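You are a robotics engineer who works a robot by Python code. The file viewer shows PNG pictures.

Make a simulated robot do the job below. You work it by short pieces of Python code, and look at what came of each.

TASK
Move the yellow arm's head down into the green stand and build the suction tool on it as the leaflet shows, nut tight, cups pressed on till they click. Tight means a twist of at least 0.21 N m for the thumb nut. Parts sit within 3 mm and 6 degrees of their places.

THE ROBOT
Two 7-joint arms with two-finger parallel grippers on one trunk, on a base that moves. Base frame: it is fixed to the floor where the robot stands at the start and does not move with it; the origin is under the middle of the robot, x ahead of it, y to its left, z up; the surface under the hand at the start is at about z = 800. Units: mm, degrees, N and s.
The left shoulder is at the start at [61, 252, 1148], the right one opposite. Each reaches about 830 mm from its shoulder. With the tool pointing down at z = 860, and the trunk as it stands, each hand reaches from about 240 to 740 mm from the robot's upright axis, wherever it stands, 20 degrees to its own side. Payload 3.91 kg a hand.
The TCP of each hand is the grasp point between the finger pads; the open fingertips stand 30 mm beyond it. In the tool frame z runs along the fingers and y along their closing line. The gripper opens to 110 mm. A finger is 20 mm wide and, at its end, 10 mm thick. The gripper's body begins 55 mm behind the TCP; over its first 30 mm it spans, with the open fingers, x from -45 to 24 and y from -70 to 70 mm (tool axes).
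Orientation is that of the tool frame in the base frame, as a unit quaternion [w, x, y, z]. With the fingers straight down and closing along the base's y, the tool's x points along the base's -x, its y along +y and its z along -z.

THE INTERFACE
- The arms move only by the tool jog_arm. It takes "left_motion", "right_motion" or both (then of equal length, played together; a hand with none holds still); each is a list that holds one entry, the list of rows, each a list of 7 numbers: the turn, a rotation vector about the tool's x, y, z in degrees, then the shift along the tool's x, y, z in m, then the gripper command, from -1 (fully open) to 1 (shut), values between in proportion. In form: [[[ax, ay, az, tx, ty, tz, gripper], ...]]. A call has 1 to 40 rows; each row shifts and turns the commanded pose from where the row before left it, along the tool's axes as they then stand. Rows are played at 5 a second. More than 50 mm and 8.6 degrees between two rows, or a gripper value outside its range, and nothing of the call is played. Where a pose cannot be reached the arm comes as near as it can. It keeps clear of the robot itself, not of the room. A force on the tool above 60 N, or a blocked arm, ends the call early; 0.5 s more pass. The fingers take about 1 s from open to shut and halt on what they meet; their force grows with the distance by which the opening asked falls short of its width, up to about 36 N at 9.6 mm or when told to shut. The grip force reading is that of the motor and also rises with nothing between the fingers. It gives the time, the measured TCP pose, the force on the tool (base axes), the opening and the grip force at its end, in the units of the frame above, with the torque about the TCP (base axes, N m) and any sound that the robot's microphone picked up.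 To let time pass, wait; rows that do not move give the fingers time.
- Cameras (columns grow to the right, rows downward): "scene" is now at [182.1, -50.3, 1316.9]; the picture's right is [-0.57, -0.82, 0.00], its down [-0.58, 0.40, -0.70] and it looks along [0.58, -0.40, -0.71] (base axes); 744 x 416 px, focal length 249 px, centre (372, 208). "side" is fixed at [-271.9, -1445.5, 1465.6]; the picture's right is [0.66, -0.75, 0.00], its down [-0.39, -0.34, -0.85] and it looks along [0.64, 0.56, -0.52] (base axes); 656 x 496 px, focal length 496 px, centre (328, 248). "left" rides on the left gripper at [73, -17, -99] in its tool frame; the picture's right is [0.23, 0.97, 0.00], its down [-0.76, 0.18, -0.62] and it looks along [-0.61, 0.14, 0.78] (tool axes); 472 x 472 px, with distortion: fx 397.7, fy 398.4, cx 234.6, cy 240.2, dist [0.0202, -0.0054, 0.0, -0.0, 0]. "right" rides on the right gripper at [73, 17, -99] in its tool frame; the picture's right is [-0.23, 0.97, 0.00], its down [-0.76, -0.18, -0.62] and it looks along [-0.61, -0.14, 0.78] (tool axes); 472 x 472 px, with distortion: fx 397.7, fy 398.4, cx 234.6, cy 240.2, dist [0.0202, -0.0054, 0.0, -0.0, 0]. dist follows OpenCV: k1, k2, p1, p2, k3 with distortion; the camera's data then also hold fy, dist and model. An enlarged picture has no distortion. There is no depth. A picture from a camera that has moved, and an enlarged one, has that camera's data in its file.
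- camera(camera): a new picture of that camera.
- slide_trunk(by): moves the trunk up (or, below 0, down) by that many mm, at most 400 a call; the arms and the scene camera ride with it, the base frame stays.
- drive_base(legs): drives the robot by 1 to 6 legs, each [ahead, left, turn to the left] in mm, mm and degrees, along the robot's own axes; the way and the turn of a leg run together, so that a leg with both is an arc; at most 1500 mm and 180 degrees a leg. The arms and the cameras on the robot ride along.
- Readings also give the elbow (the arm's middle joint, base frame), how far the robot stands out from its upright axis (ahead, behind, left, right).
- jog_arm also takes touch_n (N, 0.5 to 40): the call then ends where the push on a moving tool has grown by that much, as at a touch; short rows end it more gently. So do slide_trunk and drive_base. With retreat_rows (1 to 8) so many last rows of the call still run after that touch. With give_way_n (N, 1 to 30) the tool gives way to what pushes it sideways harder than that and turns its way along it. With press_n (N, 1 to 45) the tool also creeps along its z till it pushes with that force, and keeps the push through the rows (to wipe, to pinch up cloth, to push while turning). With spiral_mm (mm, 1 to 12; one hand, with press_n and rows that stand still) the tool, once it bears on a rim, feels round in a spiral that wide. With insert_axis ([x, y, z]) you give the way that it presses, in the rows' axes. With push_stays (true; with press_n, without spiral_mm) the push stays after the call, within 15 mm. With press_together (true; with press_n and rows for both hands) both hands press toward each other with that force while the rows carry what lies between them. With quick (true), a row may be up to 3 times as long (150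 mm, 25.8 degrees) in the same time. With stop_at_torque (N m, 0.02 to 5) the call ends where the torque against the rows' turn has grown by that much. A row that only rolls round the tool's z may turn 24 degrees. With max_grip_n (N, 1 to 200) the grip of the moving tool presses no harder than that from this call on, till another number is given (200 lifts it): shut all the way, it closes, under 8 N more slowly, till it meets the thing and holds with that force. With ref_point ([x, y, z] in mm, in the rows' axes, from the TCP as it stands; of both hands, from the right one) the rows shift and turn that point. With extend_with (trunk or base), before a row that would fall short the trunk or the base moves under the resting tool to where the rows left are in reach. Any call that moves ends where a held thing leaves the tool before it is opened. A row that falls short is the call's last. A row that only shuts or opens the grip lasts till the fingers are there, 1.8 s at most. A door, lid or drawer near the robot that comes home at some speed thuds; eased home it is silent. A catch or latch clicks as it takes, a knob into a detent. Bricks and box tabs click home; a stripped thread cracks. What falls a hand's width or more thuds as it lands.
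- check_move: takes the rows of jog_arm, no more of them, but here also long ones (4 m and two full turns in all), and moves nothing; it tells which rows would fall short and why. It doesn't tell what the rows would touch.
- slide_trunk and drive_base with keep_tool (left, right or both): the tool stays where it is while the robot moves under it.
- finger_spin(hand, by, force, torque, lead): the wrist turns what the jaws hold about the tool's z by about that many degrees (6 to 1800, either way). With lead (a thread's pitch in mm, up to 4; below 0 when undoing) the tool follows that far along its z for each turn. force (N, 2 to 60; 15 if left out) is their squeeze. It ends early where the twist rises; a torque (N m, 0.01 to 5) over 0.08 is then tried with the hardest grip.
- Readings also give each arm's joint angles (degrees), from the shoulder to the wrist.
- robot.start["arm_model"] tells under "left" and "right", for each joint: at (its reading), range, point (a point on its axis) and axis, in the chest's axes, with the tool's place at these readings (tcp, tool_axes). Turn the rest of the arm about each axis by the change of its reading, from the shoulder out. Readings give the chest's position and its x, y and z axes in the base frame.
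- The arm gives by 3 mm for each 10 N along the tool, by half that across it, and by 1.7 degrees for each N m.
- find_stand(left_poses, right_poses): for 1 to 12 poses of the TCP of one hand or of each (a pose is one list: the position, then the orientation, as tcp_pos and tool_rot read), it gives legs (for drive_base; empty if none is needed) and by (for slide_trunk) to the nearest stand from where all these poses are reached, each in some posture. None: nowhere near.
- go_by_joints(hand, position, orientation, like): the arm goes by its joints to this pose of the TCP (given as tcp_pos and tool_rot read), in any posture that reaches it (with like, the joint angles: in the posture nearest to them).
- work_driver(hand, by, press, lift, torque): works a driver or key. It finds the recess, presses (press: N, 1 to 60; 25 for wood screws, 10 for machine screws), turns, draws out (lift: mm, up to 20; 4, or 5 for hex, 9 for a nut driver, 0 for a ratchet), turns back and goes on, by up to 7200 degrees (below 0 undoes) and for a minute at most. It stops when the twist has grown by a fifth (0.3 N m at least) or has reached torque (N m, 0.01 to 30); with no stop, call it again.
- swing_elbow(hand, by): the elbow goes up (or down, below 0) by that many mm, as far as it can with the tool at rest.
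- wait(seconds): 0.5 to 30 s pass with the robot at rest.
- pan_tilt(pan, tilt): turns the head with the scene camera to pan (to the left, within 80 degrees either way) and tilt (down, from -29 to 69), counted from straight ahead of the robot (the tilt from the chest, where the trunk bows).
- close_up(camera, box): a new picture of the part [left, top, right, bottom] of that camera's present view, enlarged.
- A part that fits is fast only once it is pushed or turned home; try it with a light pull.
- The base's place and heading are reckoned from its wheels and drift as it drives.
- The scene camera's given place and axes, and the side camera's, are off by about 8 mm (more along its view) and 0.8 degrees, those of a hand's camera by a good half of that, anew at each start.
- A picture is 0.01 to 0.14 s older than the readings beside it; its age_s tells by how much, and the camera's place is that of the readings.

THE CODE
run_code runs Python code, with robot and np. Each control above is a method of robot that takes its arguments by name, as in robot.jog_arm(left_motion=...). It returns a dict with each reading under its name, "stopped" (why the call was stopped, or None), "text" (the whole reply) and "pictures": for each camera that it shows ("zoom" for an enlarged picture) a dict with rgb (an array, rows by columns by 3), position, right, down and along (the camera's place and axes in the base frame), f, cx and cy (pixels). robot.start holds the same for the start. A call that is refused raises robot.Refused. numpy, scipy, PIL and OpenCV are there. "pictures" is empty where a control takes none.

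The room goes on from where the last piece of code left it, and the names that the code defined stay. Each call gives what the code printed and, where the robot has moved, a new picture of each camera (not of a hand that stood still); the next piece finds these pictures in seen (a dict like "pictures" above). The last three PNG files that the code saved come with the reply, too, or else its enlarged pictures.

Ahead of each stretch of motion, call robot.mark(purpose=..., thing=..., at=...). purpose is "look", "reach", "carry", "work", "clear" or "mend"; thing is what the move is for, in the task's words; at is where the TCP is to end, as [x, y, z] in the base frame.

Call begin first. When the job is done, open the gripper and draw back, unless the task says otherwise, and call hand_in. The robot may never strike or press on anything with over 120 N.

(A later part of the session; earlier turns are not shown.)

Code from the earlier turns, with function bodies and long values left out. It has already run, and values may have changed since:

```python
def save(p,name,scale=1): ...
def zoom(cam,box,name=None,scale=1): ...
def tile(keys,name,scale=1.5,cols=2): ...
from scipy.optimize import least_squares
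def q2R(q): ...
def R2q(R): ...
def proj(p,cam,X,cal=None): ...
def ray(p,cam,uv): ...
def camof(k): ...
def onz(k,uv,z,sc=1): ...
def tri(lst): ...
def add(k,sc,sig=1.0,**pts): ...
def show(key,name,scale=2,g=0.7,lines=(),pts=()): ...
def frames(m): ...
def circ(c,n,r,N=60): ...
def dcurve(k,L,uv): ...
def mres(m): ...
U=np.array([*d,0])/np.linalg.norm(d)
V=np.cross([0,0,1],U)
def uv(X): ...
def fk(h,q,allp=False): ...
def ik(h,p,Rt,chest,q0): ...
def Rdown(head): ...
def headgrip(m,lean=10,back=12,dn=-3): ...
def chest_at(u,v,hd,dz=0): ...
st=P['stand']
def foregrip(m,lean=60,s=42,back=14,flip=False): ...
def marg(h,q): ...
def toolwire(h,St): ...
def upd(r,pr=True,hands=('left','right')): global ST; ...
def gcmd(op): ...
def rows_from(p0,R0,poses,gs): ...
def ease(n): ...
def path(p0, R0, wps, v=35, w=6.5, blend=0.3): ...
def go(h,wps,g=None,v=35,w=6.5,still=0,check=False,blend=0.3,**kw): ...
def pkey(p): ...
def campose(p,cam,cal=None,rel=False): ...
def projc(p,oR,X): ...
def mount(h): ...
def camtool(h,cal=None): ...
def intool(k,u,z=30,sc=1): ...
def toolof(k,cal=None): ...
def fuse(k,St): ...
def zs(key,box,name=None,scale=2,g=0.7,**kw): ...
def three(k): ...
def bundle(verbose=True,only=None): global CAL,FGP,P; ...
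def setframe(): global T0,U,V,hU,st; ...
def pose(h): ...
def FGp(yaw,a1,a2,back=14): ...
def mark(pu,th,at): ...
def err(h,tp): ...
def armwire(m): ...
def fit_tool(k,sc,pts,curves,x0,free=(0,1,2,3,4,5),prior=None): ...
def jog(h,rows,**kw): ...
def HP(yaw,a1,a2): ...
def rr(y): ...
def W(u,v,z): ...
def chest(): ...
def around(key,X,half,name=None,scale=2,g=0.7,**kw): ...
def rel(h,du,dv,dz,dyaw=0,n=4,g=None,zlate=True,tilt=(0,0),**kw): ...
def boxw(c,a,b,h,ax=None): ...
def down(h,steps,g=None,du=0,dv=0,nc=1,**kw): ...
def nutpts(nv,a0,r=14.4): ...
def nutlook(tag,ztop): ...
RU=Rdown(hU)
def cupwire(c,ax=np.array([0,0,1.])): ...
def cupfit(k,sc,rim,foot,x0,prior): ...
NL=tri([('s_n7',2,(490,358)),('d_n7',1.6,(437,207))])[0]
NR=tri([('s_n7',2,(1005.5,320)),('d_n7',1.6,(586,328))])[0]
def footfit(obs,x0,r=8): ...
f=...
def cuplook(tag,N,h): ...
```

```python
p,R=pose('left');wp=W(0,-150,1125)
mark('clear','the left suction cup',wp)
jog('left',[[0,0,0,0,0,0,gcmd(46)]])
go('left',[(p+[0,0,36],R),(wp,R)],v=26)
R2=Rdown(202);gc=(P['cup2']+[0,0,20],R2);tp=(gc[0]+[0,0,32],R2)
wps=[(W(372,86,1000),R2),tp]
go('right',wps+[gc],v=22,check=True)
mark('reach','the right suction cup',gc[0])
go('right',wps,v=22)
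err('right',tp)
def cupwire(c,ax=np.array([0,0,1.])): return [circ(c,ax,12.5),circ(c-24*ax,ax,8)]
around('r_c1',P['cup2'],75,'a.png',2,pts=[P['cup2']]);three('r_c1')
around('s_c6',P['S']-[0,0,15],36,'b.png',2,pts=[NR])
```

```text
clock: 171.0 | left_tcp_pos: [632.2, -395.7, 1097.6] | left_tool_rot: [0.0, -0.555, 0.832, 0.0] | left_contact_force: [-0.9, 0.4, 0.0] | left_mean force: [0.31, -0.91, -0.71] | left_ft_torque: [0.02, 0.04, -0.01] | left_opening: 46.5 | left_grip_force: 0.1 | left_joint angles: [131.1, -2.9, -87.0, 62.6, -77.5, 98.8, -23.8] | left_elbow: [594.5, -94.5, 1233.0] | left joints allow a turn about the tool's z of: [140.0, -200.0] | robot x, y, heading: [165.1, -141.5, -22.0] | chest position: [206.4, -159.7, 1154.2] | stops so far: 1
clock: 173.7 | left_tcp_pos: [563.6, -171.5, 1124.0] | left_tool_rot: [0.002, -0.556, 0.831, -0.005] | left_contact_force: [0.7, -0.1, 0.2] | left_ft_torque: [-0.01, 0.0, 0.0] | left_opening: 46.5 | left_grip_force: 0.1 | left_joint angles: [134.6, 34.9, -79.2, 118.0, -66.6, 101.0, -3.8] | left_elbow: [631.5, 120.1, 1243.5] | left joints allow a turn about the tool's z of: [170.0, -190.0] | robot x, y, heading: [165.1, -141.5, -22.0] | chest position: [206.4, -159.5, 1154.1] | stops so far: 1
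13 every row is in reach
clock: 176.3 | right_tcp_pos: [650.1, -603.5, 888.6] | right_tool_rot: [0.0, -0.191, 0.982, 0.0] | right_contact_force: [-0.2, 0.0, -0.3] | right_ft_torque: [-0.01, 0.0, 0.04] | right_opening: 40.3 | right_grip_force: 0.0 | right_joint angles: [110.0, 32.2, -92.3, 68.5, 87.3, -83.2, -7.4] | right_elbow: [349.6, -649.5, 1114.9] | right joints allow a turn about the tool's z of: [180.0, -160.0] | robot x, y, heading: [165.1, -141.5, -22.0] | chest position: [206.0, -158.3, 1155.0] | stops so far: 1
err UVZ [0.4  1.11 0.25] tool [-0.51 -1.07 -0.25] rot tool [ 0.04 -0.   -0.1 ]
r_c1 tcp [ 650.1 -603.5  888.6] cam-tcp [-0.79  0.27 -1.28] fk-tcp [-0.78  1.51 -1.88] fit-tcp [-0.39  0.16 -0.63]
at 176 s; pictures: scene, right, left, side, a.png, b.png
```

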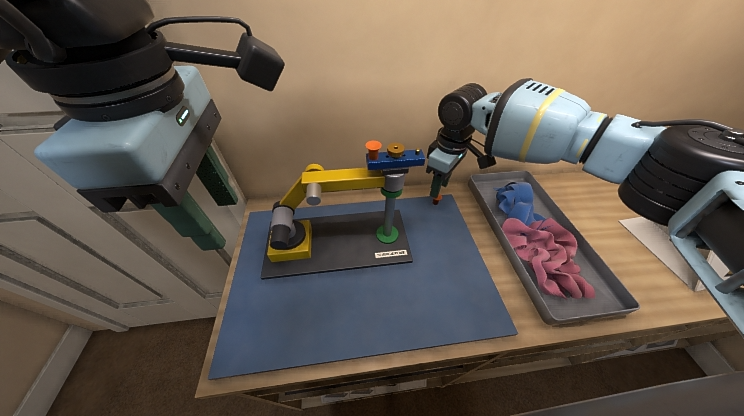

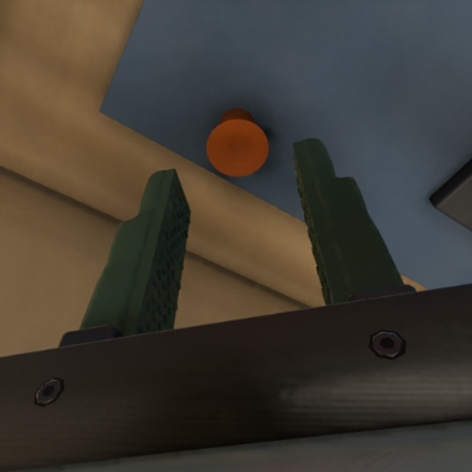

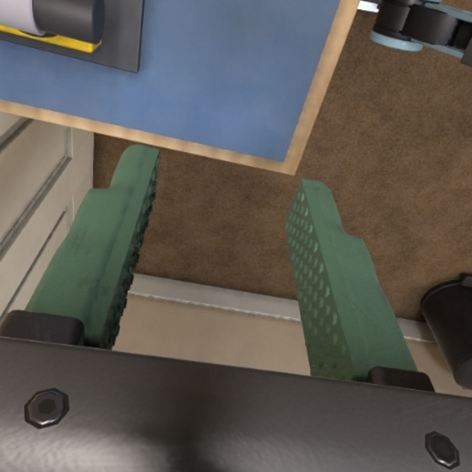

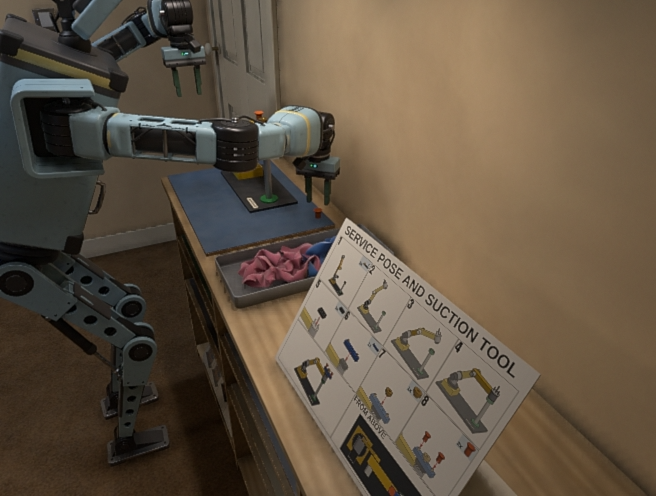

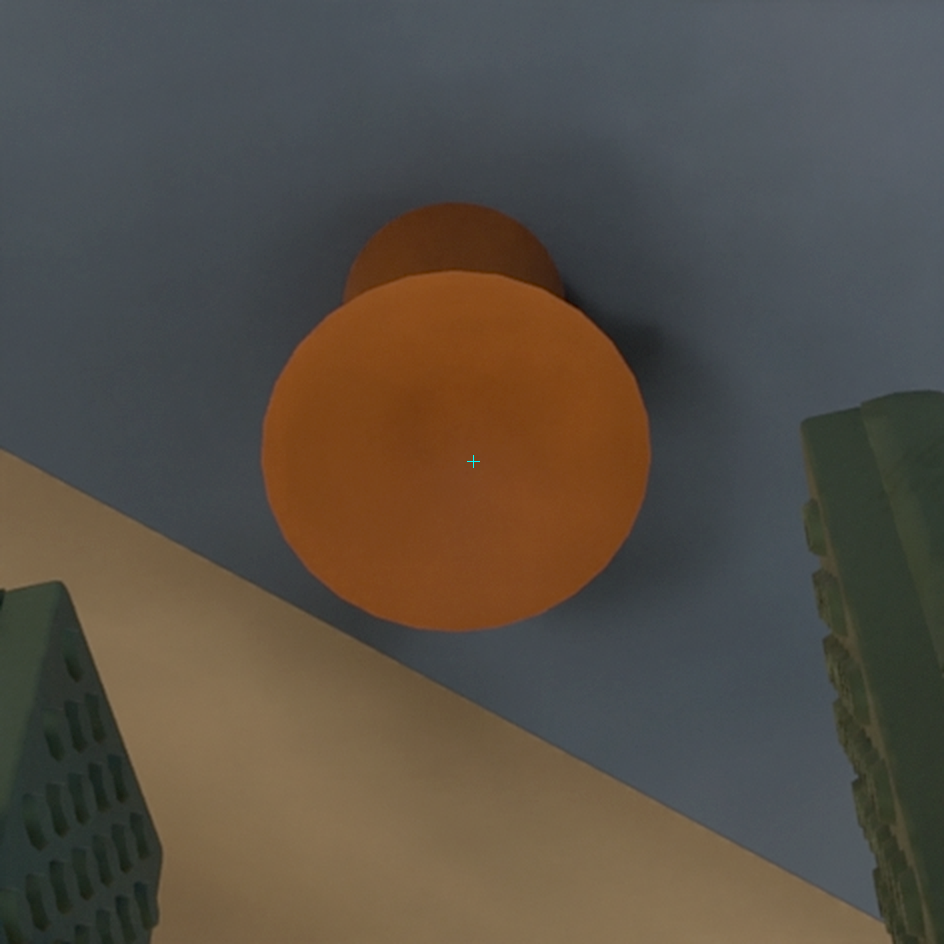

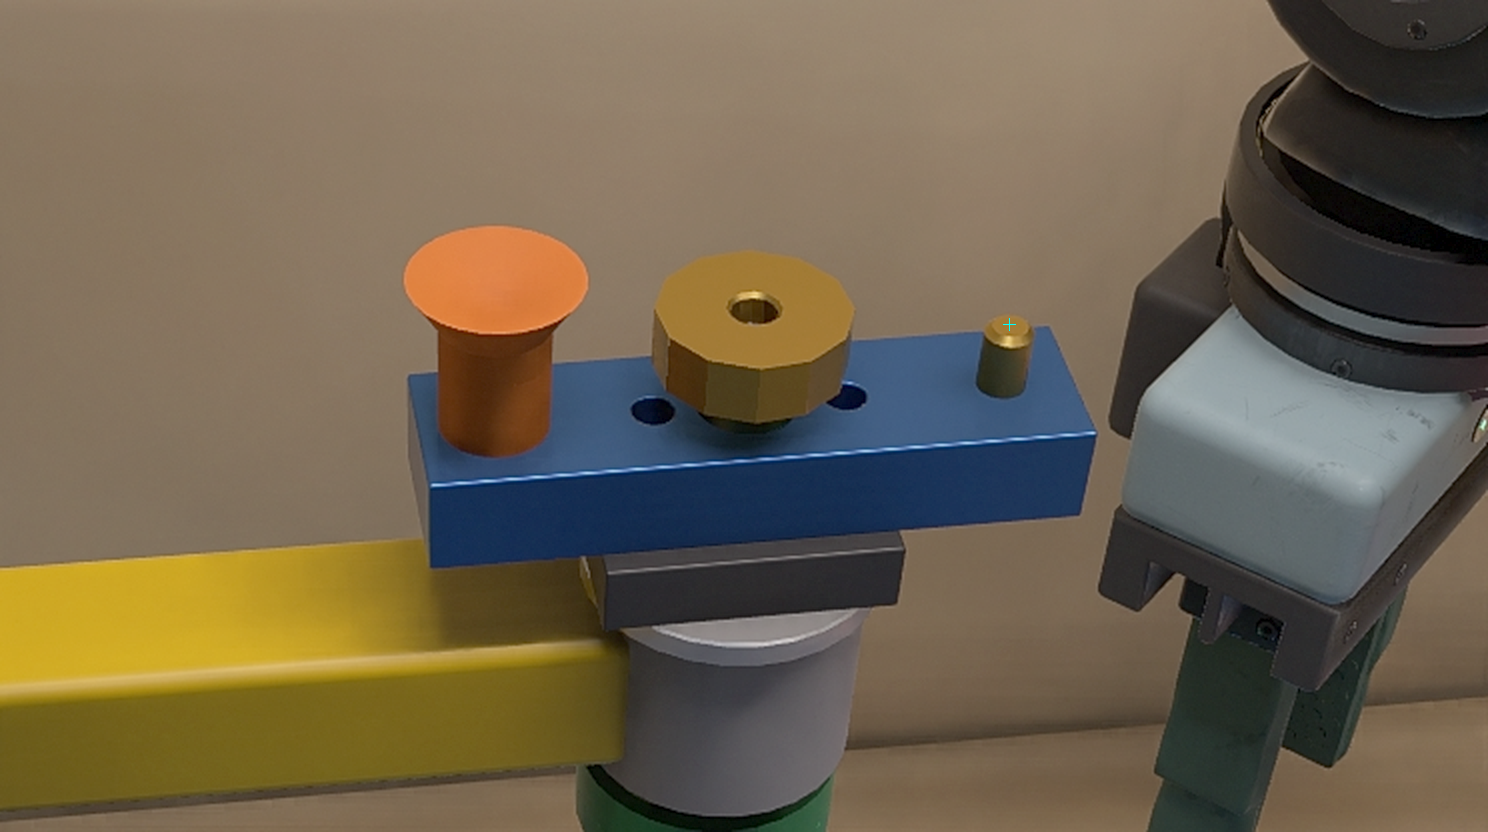

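```python
x=cupfit('r_c1',2,[(261,452),(651,450),(456,270),(456,632),(343,304),(566,301),(324,584),(590,582)],[(455,202),(346,290),(563,288),(380,232),(530,231)],[0,0,52,0,0,0],[9,9,1,.3,.3,1])
p,R=pose('right');c=p+R@x[:3];print(c,P['cup2'])
assert np.linalg.norm(c-P['cup2'])<2.5
gc=(c+[0,0,20],R2)
go('right',[gc],v=9,g=gcmd(34))
r=jog('right',[[0,0,0,0,0,0,1]])
if 14<r['right_opening']<27:
    tp=(NR+[0,0,44+6],RU)
    wps=[(gc[0]+[0,0,110],R2),(W(335,55,1112),Rdown(228)),(tp[0]+9*U+6*V+[0,0,14],RU),tp]
    mark('carry','the right suction cup',NR+[0,0,34])
    go('right',wps,v=25)
    err('right',tp)
    zs('r_c3',[100,20,360,280],'a.png',2.5,0.6,pts=[NR]);three('r_c3')
    around('s_c7',NR,30,'b.png',2,pts=[NR])
    around('d_c7',NR+[0,0,5],20,'c.png',1.6,pts=[NR])
```

```text
fit [ 1.33  0.11 51.31 -0.07 -0.3   0.  ] res [ 0.5  0.1  0.4  0.3  0.5  0.3  0.1  0.2  0.2 -0.5 -0.3 -0.7 -0.2  0.1  0.  -0.7 -0.2 -1.   0. ]
[ 648.45 -603.79  836.65] [ 648.83 -602.57  835.71]
clock: 177.5 | right_tcp_pos: [648.6, -602.7, 856.1] | right_tool_rot: [0.0, -0.192, 0.981, 0.001] | right_contact_force: [0.6, -0.9, 0.5] | right_ft_torque: [-0.01, 0.01, 0.02] | right_opening: 33.8 | right_grip_force: 0.0 | right_joint angles: [107.0, 31.7, -92.5, 67.3, 85.7, -80.5, -7.9] | right_elbow: [347.2, -647.6, 1098.7] | right joints allow a turn about the tool's z of: [180.0, -160.0] | robot x, y, heading: [165.1, -141.5, -22.0] | chest position: [205.9, -158.2, 1155.0] | stops so far: 1
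clock: 178.1 | right_tcp_pos: [648.4, -602.9, 856.6] | right_tool_rot: [0.0, -0.192, 0.981, 0.0] | right_contact_force: [-0.1, 0.2, -0.9] | right_mean force: [-0.33, -0.22, 0.02] | right_ft_torque: [0.0, 0.0, -0.01] | right_opening: 22.6 | right_grip_force: 36.2 | right_joint angles: [107.0, 31.7, -92.4, 67.4, 85.6, -80.5, -7.9] | right_elbow: [347.2, -647.6, 1098.7] | right joints allow a turn about the tool's z of: [180.0, -160.0] | robot x, y, heading: [165.1, -141.5, -22.0] | chest position: [205.9, -158.2, 1155.0] | stops so far: 1
clock: 181.6 | right_tcp_pos: [605.2, -463.7, 1107.4] | right_tool_rot: [-0.002, -0.553, 0.833, 0.001] | right_contact_force: [-0.1, -0.4, -0.4] | right_ft_torque: [0.0, -0.02, -0.04] | right_opening: 22.2 | right_grip_force: 35.9 | right_joint angles: [131.3, 28.2, -86.2, 87.6, 103.3, -101.6, -27.8] | right_elbow: [353.8, -631.2, 1228.0] | right joints allow a turn about the tool's z of: [220.0, -140.0] | robot x, y, heading: [165.1, -141.5, -22.0] | chest position: [205.9, -158.3, 1154.8] | stops so far: 1
err UVZ [-1.23 -0.13 -2.07] tool [-1.23  0.13  2.07] rot tool [-0.15  0.11  0.34]
r_c3 tcp [ 605.2 -463.7 1107.4] cam-tcp [-1.22 -1.19 -0.78] fk-tcp [-0.52  0.2   0.34] fit-tcp [-0.51 -0.63 -0.36]
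at 182 s; pictures: scene, right, side, a.png, b.png, c.png
```

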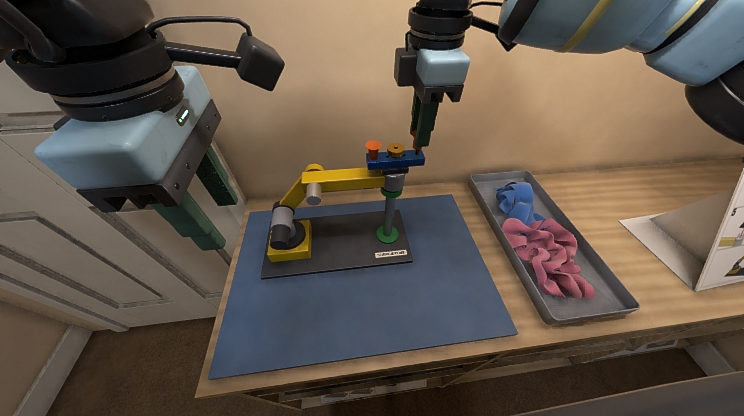

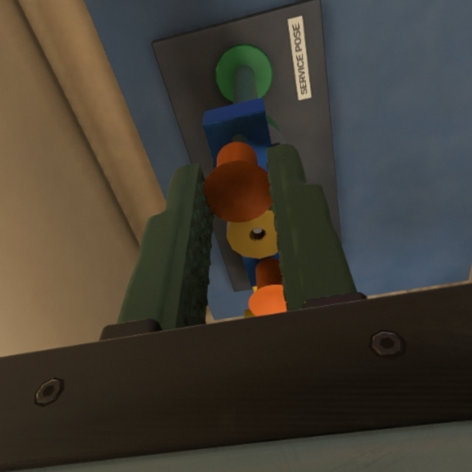

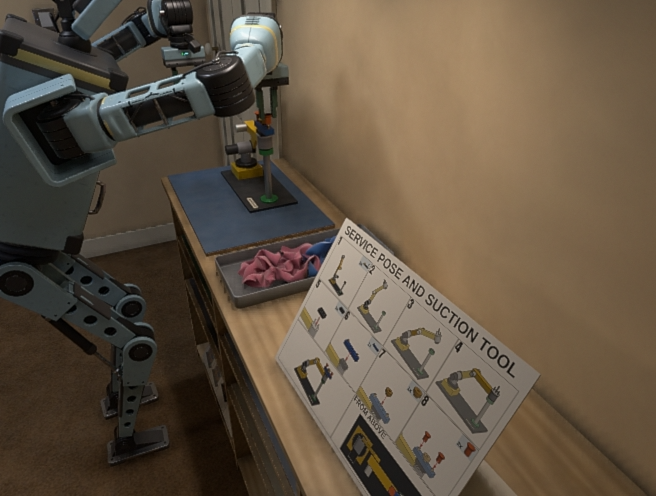

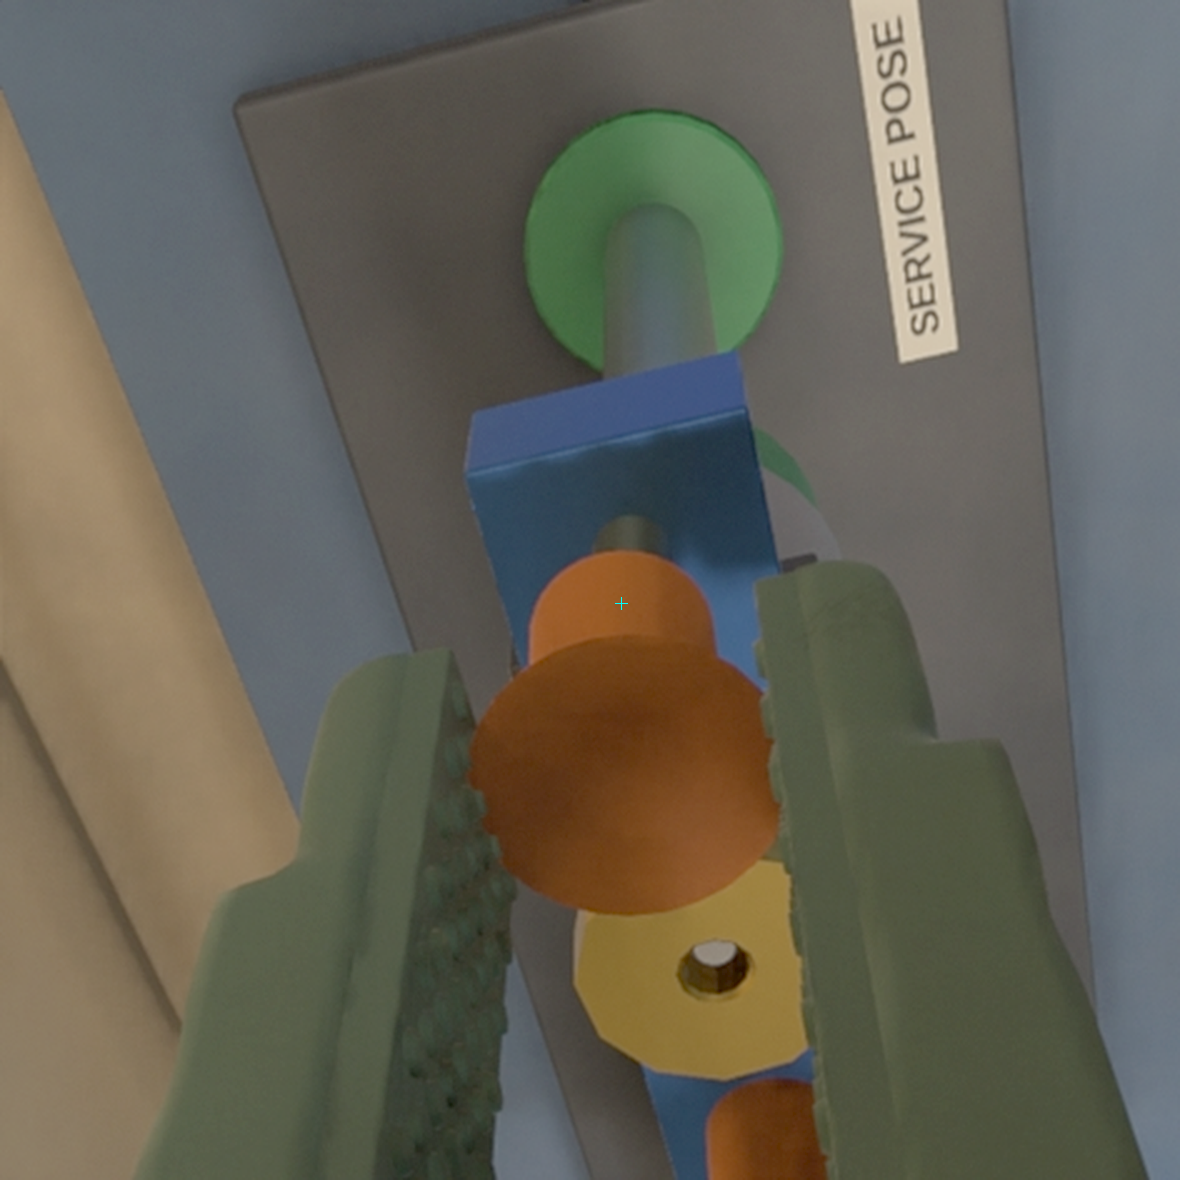

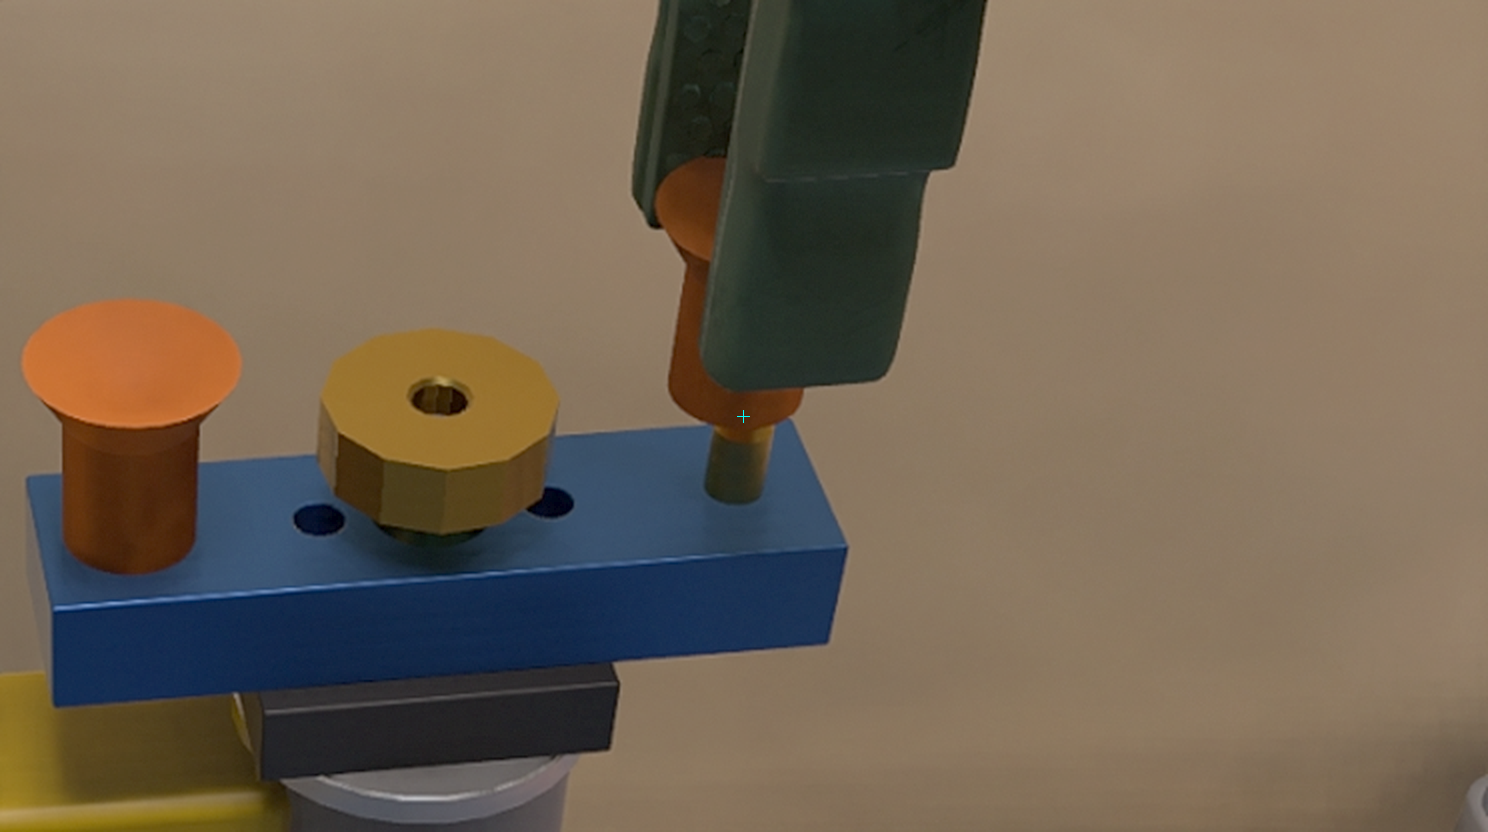

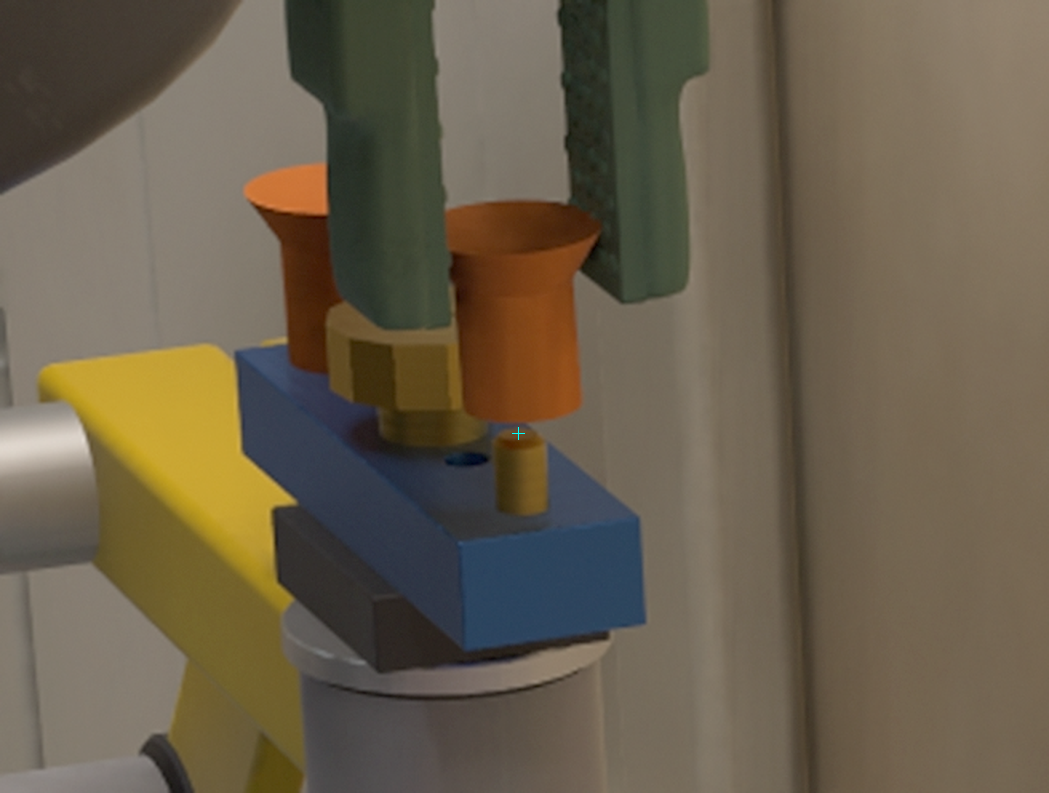

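```python
f=footfit([('s_c7',2,[(668,386),(803,393),(740,428),(690,416),(785,418)]),('d_c7',1.6,[(463,406),(582,402),(523,421)])],NR+[0,0,5])
nb=footfit([('s_c7',2,[(705,484),(764,488),(735,503)]),('d_c7',1.6,[(496,507),(548,506),(522,514)])],NR-[0,0,10],3.5)
d=uv(f)-uv(NR);print('foot-nipple',d,'nipple base',uv(nb)-uv(NR))
x=cupfit('r_c3',2.5,[(625,635),(527,665),(719,657),(469,775),(630,914),(530,885),(740,873),(779,825)],[(622,550),(529,655),(715,645),(555,577),(690,578)],[0,0,20,0,0,0],[9,9,1,2,2,1])
assert np.abs(d[:2]).max()<2.5 and 2.5<d[2]<7 and np.abs(x[3:5]).max()<3
e=d-(uv(nb)-uv(NR))/2
r=down('right',[0.5,1.2,1.5,1.5,1.5,1.5,1.5,1.5,1,1,1,1,1,1,1],du=-e[0],dv=-e[1],touch_n=6)
cuplook('c8',NR,'right')
```

```text
[ 0.4 -0.2 -0.4 -1.  -0.   0.4 -0.2  0.9]
[-0.2 -0.2  0.  -0.  -0.   0. ]
foot-nipple [-1.34  1.15  3.43] nipple base [ 0.25 -0.25 -9.87]
fit [-0.55 -0.16 21.14  1.07  0.07  0.  ] res [-0.4  0.5 -0.5 -1.1 -0.  -0.6 -0.6 -0.3  0.1  1.3  1.1 -0.  -0.2 -0.1 -0.   1.1  0.5  0.   0. ]
clock: 185.3 | right_tcp_pos: [603.4, -465.9, 1094.0] | right_tool_rot: [-0.003, -0.552, 0.834, 0.006] | right_contact_force: [1.1, -0.7, 0.9] | right_ft_torque: [0.1, 0.25, 0.02] | right_opening: 22.2 | right_grip_force: 35.7 | right_joint angles: [129.8, 28.8, -86.3, 88.5, 102.7, -100.9, -27.6] | right_elbow: [354.9, -634.8, 1223.3] | right joints allow a turn about the tool's z of: [200.0, -140.0] | robot x, y, heading: [165.1, -141.5, -22.0] | chest position: [206.1, -158.2, 1154.8] | heard: snap | stops so far: 1 | stopped in row 15 (right hand): the force on the tool changed by as much as was asked; the commanded pose now lies on the row's line, as far along as the tool got
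went down 13.08215866347905 of 17.7
at 185 s; pictures: scene, right, side, a.png, b.png, c.png
```

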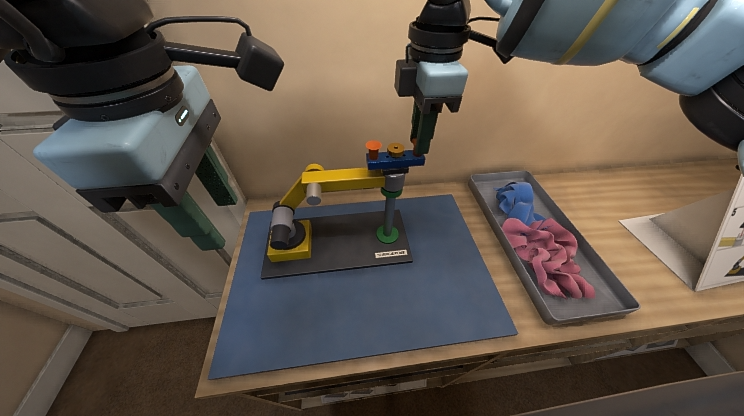

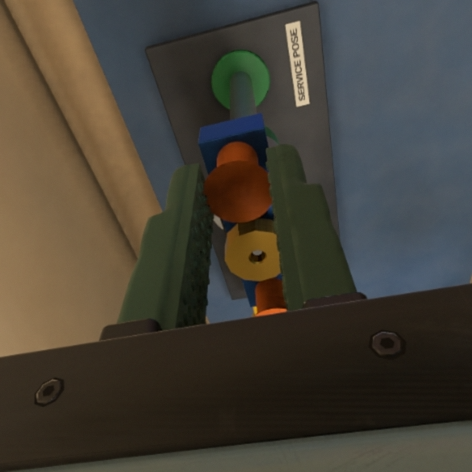

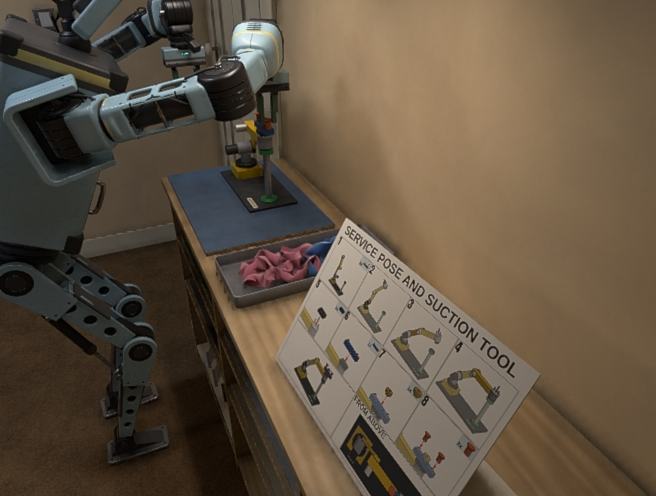

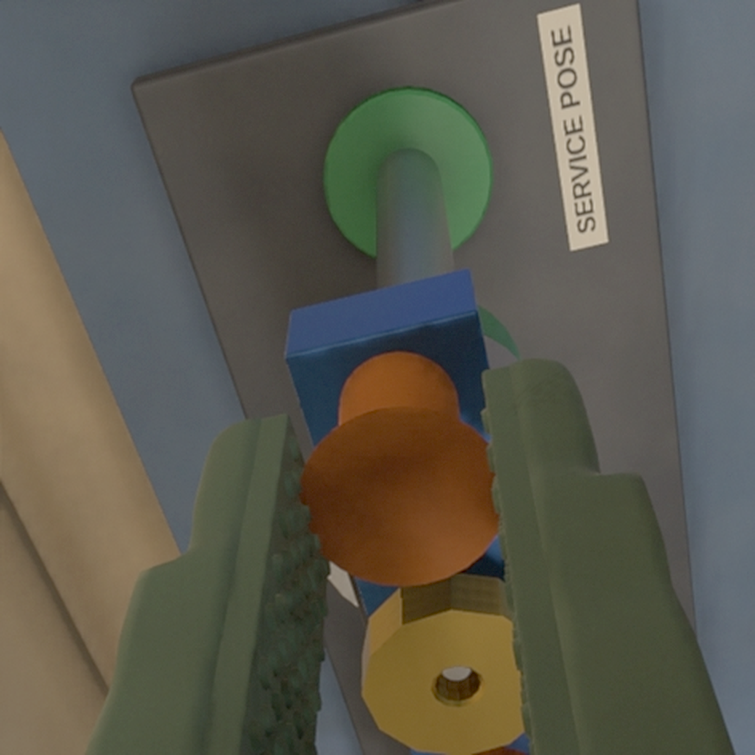

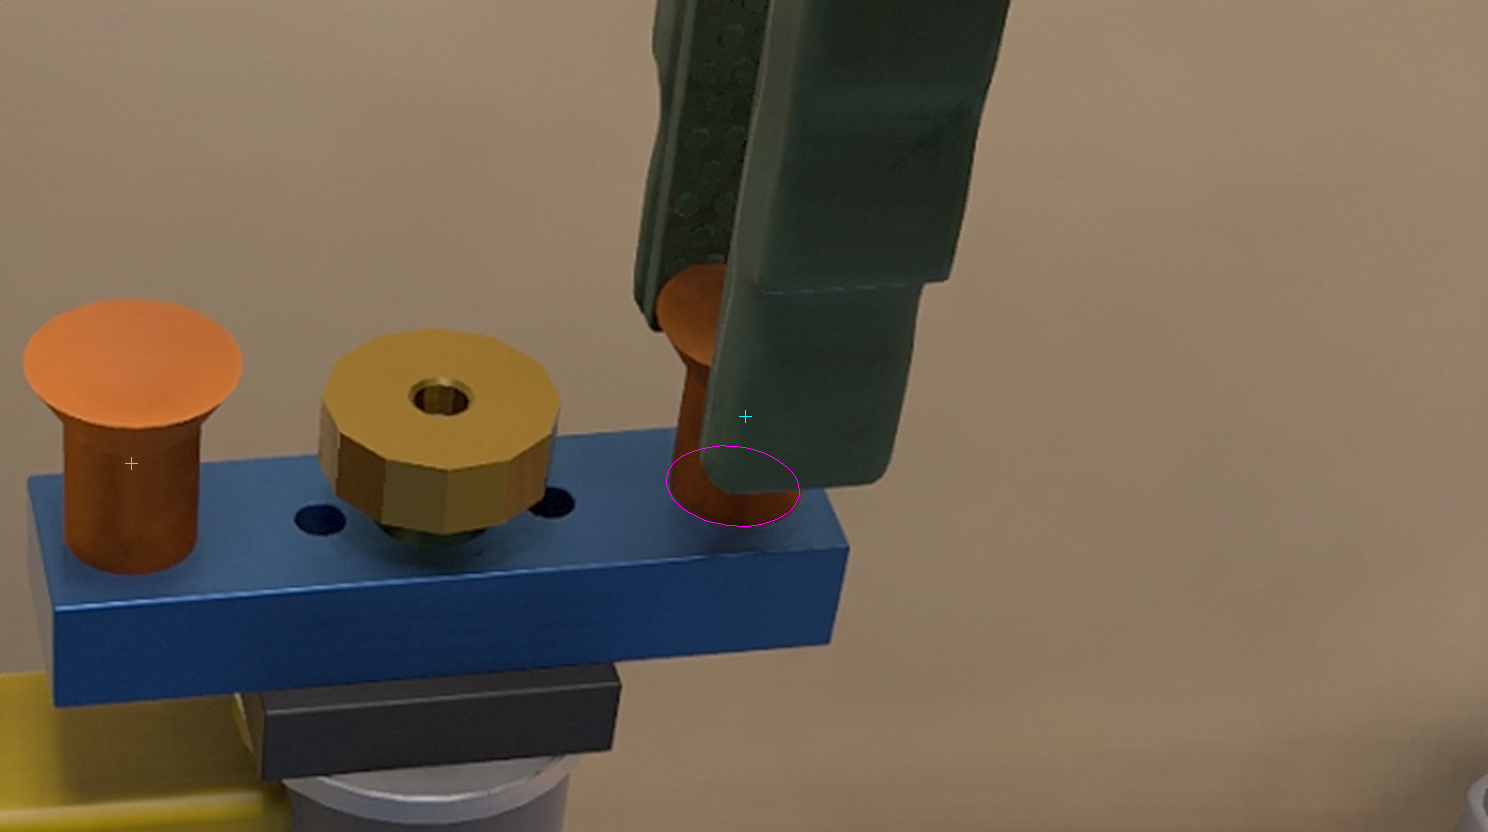

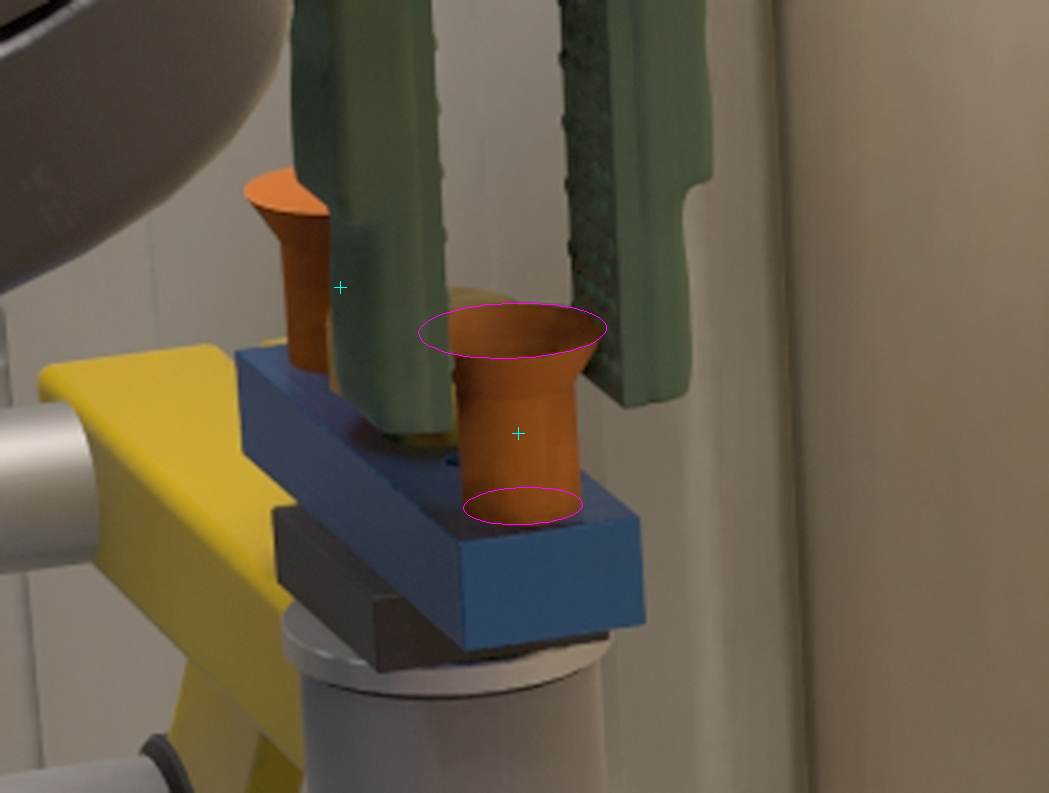

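```python
p,R=pose('right')
mark('work','the right suction cup',p)
r=jog('right',[[0,0,0,0,0,-0.0007,1]]*2+[[0,0,0,0,0,0,1]]*3)
rise=pose('right')[0][2]-p[2];print('rise',rise)
if r['right_mean force'][2]<-1.2 and rise<0.8:
    wp=W(440,-140,1150)
    mark('clear','the right suction cup',wp)
    jog('right',[[0,0,0,0,0,0,gcmd(46)]])
    go('right',[(p+[0,0,38],RU),(wp,RU)],v=26,g=-1)
    Hc=st*[1,1,0]+[0,0,1004.2]
    around('s_f',P['S']-[0,0,20],38,'b.png',2)
    around('d_f',P['S']-[0,0,35],26,'c.png',1.6)
    zs('s_f2',[200,120,660,385],'a.png',2,pts=[P[n] for n in['plFL','plFR','plBR','matFR','matBR']])
```

```text
clock: 186.3 | right_tcp_pos: [603.4, -466.0, 1094.0] | right_tool_rot: [-0.002, -0.553, 0.833, 0.006] | right_contact_force: [2.7, 2.9, -3.2] | right_mean force: [1.99, 2.41, -4.04] | right_ft_torque: [0.08, 0.12, -0.03] | right_opening: 22.2 | right_grip_force: 35.9 | right_joint angles: [129.8, 28.9, -86.3, 88.6, 102.7, -100.9, -27.6] | right_elbow: [354.1, -635.5, 1223.0] | right joints allow a turn about the tool's z of: [200.0, -140.0] | robot x, y, heading: [165.1, -141.5, -22.0] | chest position: [206.5, -158.1, 1154.8] | stops so far: 1
rise 0.04841829736415093
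clock: 187.3 | right_tcp_pos: [603.1, -466.9, 1094.2] | right_tool_rot: [-0.005, -0.553, 0.833, 0.006] | right_contact_force: [0.1, -0.6, 0.6] | right_mean force: [0.01, 0.09, 0.53] | right_ft_torque: [-0.02, 0.0, 0.01] | right_opening: 46.2 | right_grip_force: 0.1 | right_joint angles: [129.7, 28.9, -86.2, 88.5, 102.7, -101.0, -27.7] | right_elbow: [354.9, -633.9, 1217.7] | right joints allow a turn about the tool's z of: [200.0, -140.0] | robot x, y, heading: [165.1, -141.5, -22.0] | chest position: [205.9, -158.3, 1154.8] | stops so far: 1
clock: 189.9 | right_tcp_pos: [405.1, -582.4, 1149.4] | right_tool_rot: [0.004, -0.556, 0.831, -0.006] | right_contact_force: [0.3, -0.6, 0.7] | right_ft_torque: [0.0, -0.01, -0.02] | right_opening: 109.9 | right_grip_force: 0.0 | right_joint angles: [140.5, 65.7, -82.7, 118.1, 113.5, -110.3, -32.2] | right_elbow: [159.2, -722.9, 1218.9] | right joints allow a turn about the tool's z of: [210.0, -140.0] | robot x, y, heading: [165.1, -141.5, -22.0] | chest position: [206.5, -159.3, 1154.8] | stops so far: 1
at 190 s; pictures: scene, right, side, b.png, c.png, a.png
```

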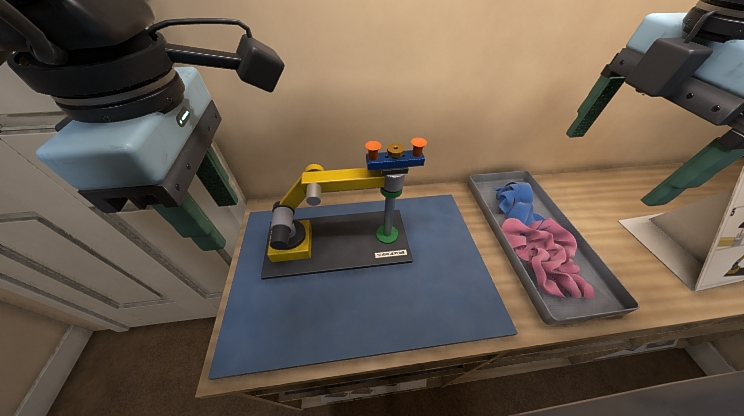

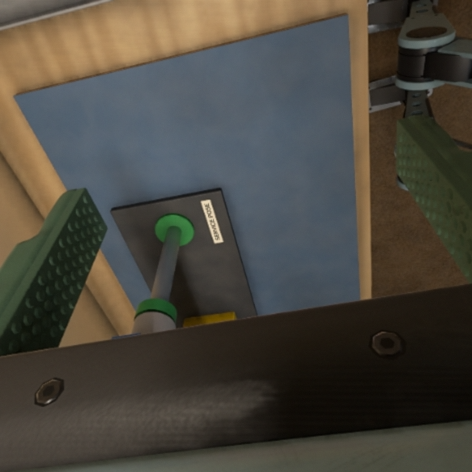

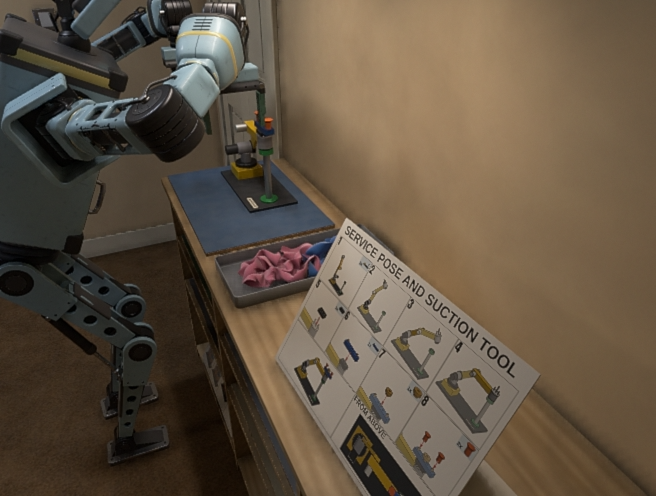

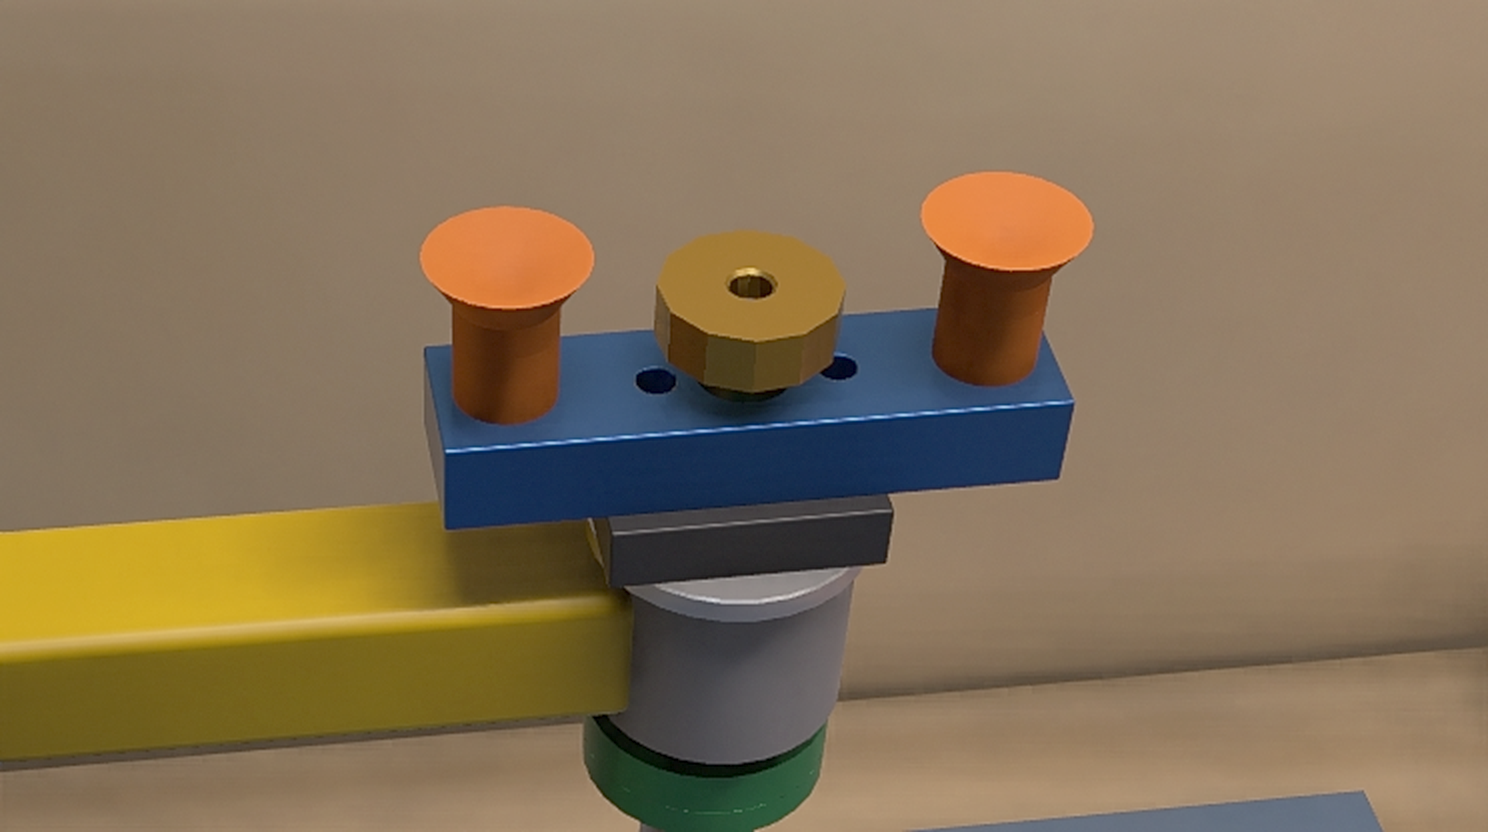

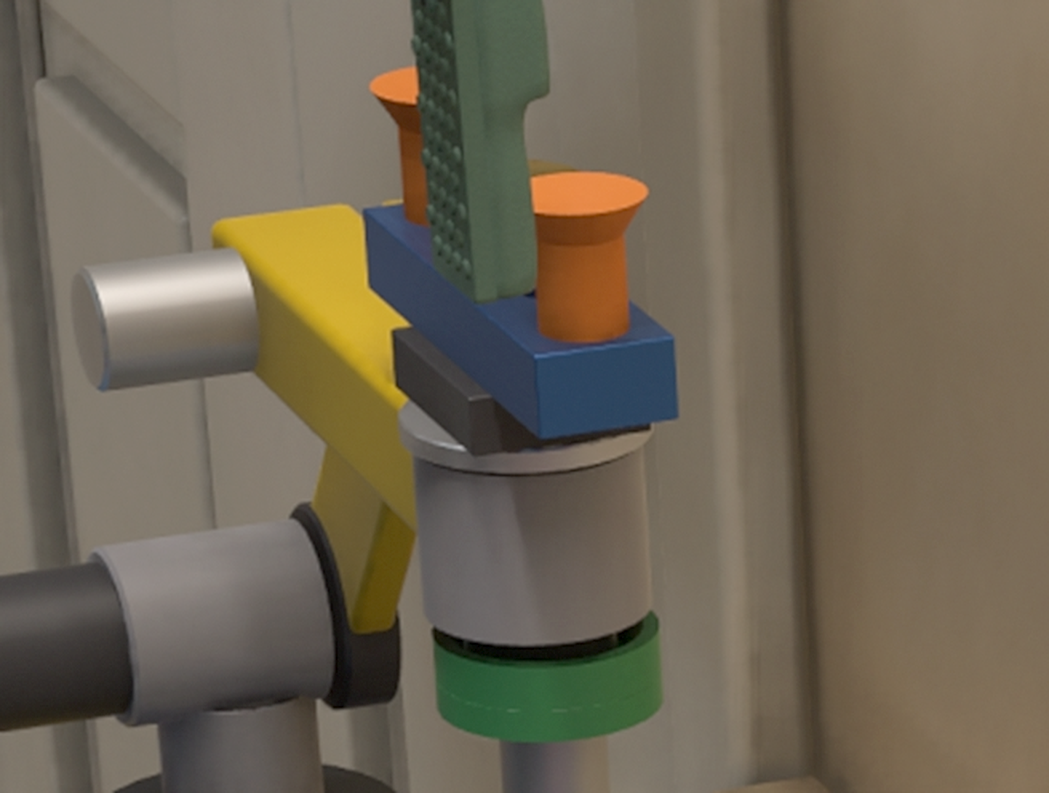

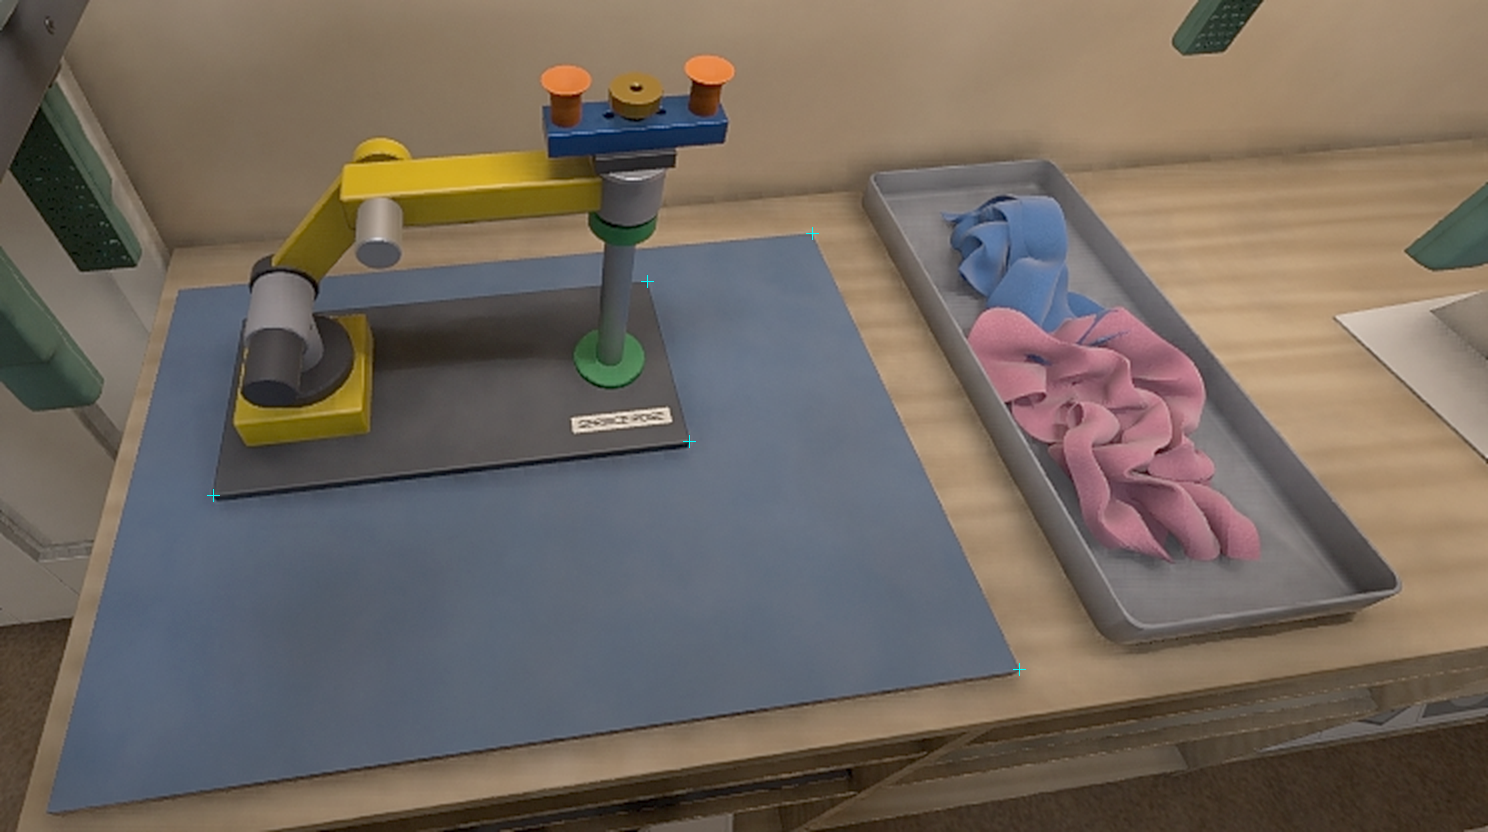

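```python
print('bar corner',uv(tri([('s_f',2,(1074,401)),('d_f',1.6,(535,355))])[0]),uv(tri([('s_f',2,(444,450)),('d_f',1.6,(363,209))])[0]))
hb=footfit([('s_f',2,[(838,700),(742,764),(800,752),(670,748)]),('d_f',1.6,[(423,611),(654,603),(540,645)])],st+[0,0,6],21)
sb=footfit([('s_f',2,[(584,752),(821,768),(705,829)]),('d_f',1.6,[(437,707),(663,700),(552,742)])],st-[0,0,14],21)
print('head bottom',uv(hb),'stand cup bottom',uv(sb))
print('nut top',uv(tri([('s_n7',2,(751,302)),('d_n7',1.6,(510,228))])[0]),'stand',uv(P['stand']))
print('cupR',uv(tri([('s_f',2,(1007.5,220)),('d_f',1.6,(579,193))])[0]),'cupL',uv(onz('s_f',(507,257),1073.1,2)),uv(NL),uv(NR))
```

```text
bar corner [ 265.77  -14.94 1049.14] [ 170.34  -14.87 1048.91]
[ 2.1 -1.  -2.6  2.2 -0.3 -0.6  0.4]
[ 0.2  0.6  2.3 -0.7  0.9 -1.7]
head bottom [218.68  -1.95 986.39] stand cup bottom [217.31  -0.13 967.77]
nut top [ 217.85   -1.67 1065.17] stand [217.34  -0.23 981.3 ]
cupR [ 255.31   -1.7  1073.04] cupL [ 181.13   -2.37 1073.1 ] [ 181.22   -2.2  1059.11] [ 255.05   -2.02 1059.08]
at 190 s; pictures: none, as the robot has not moved
```

Request:
hand_in()

```text
Handed in.
```

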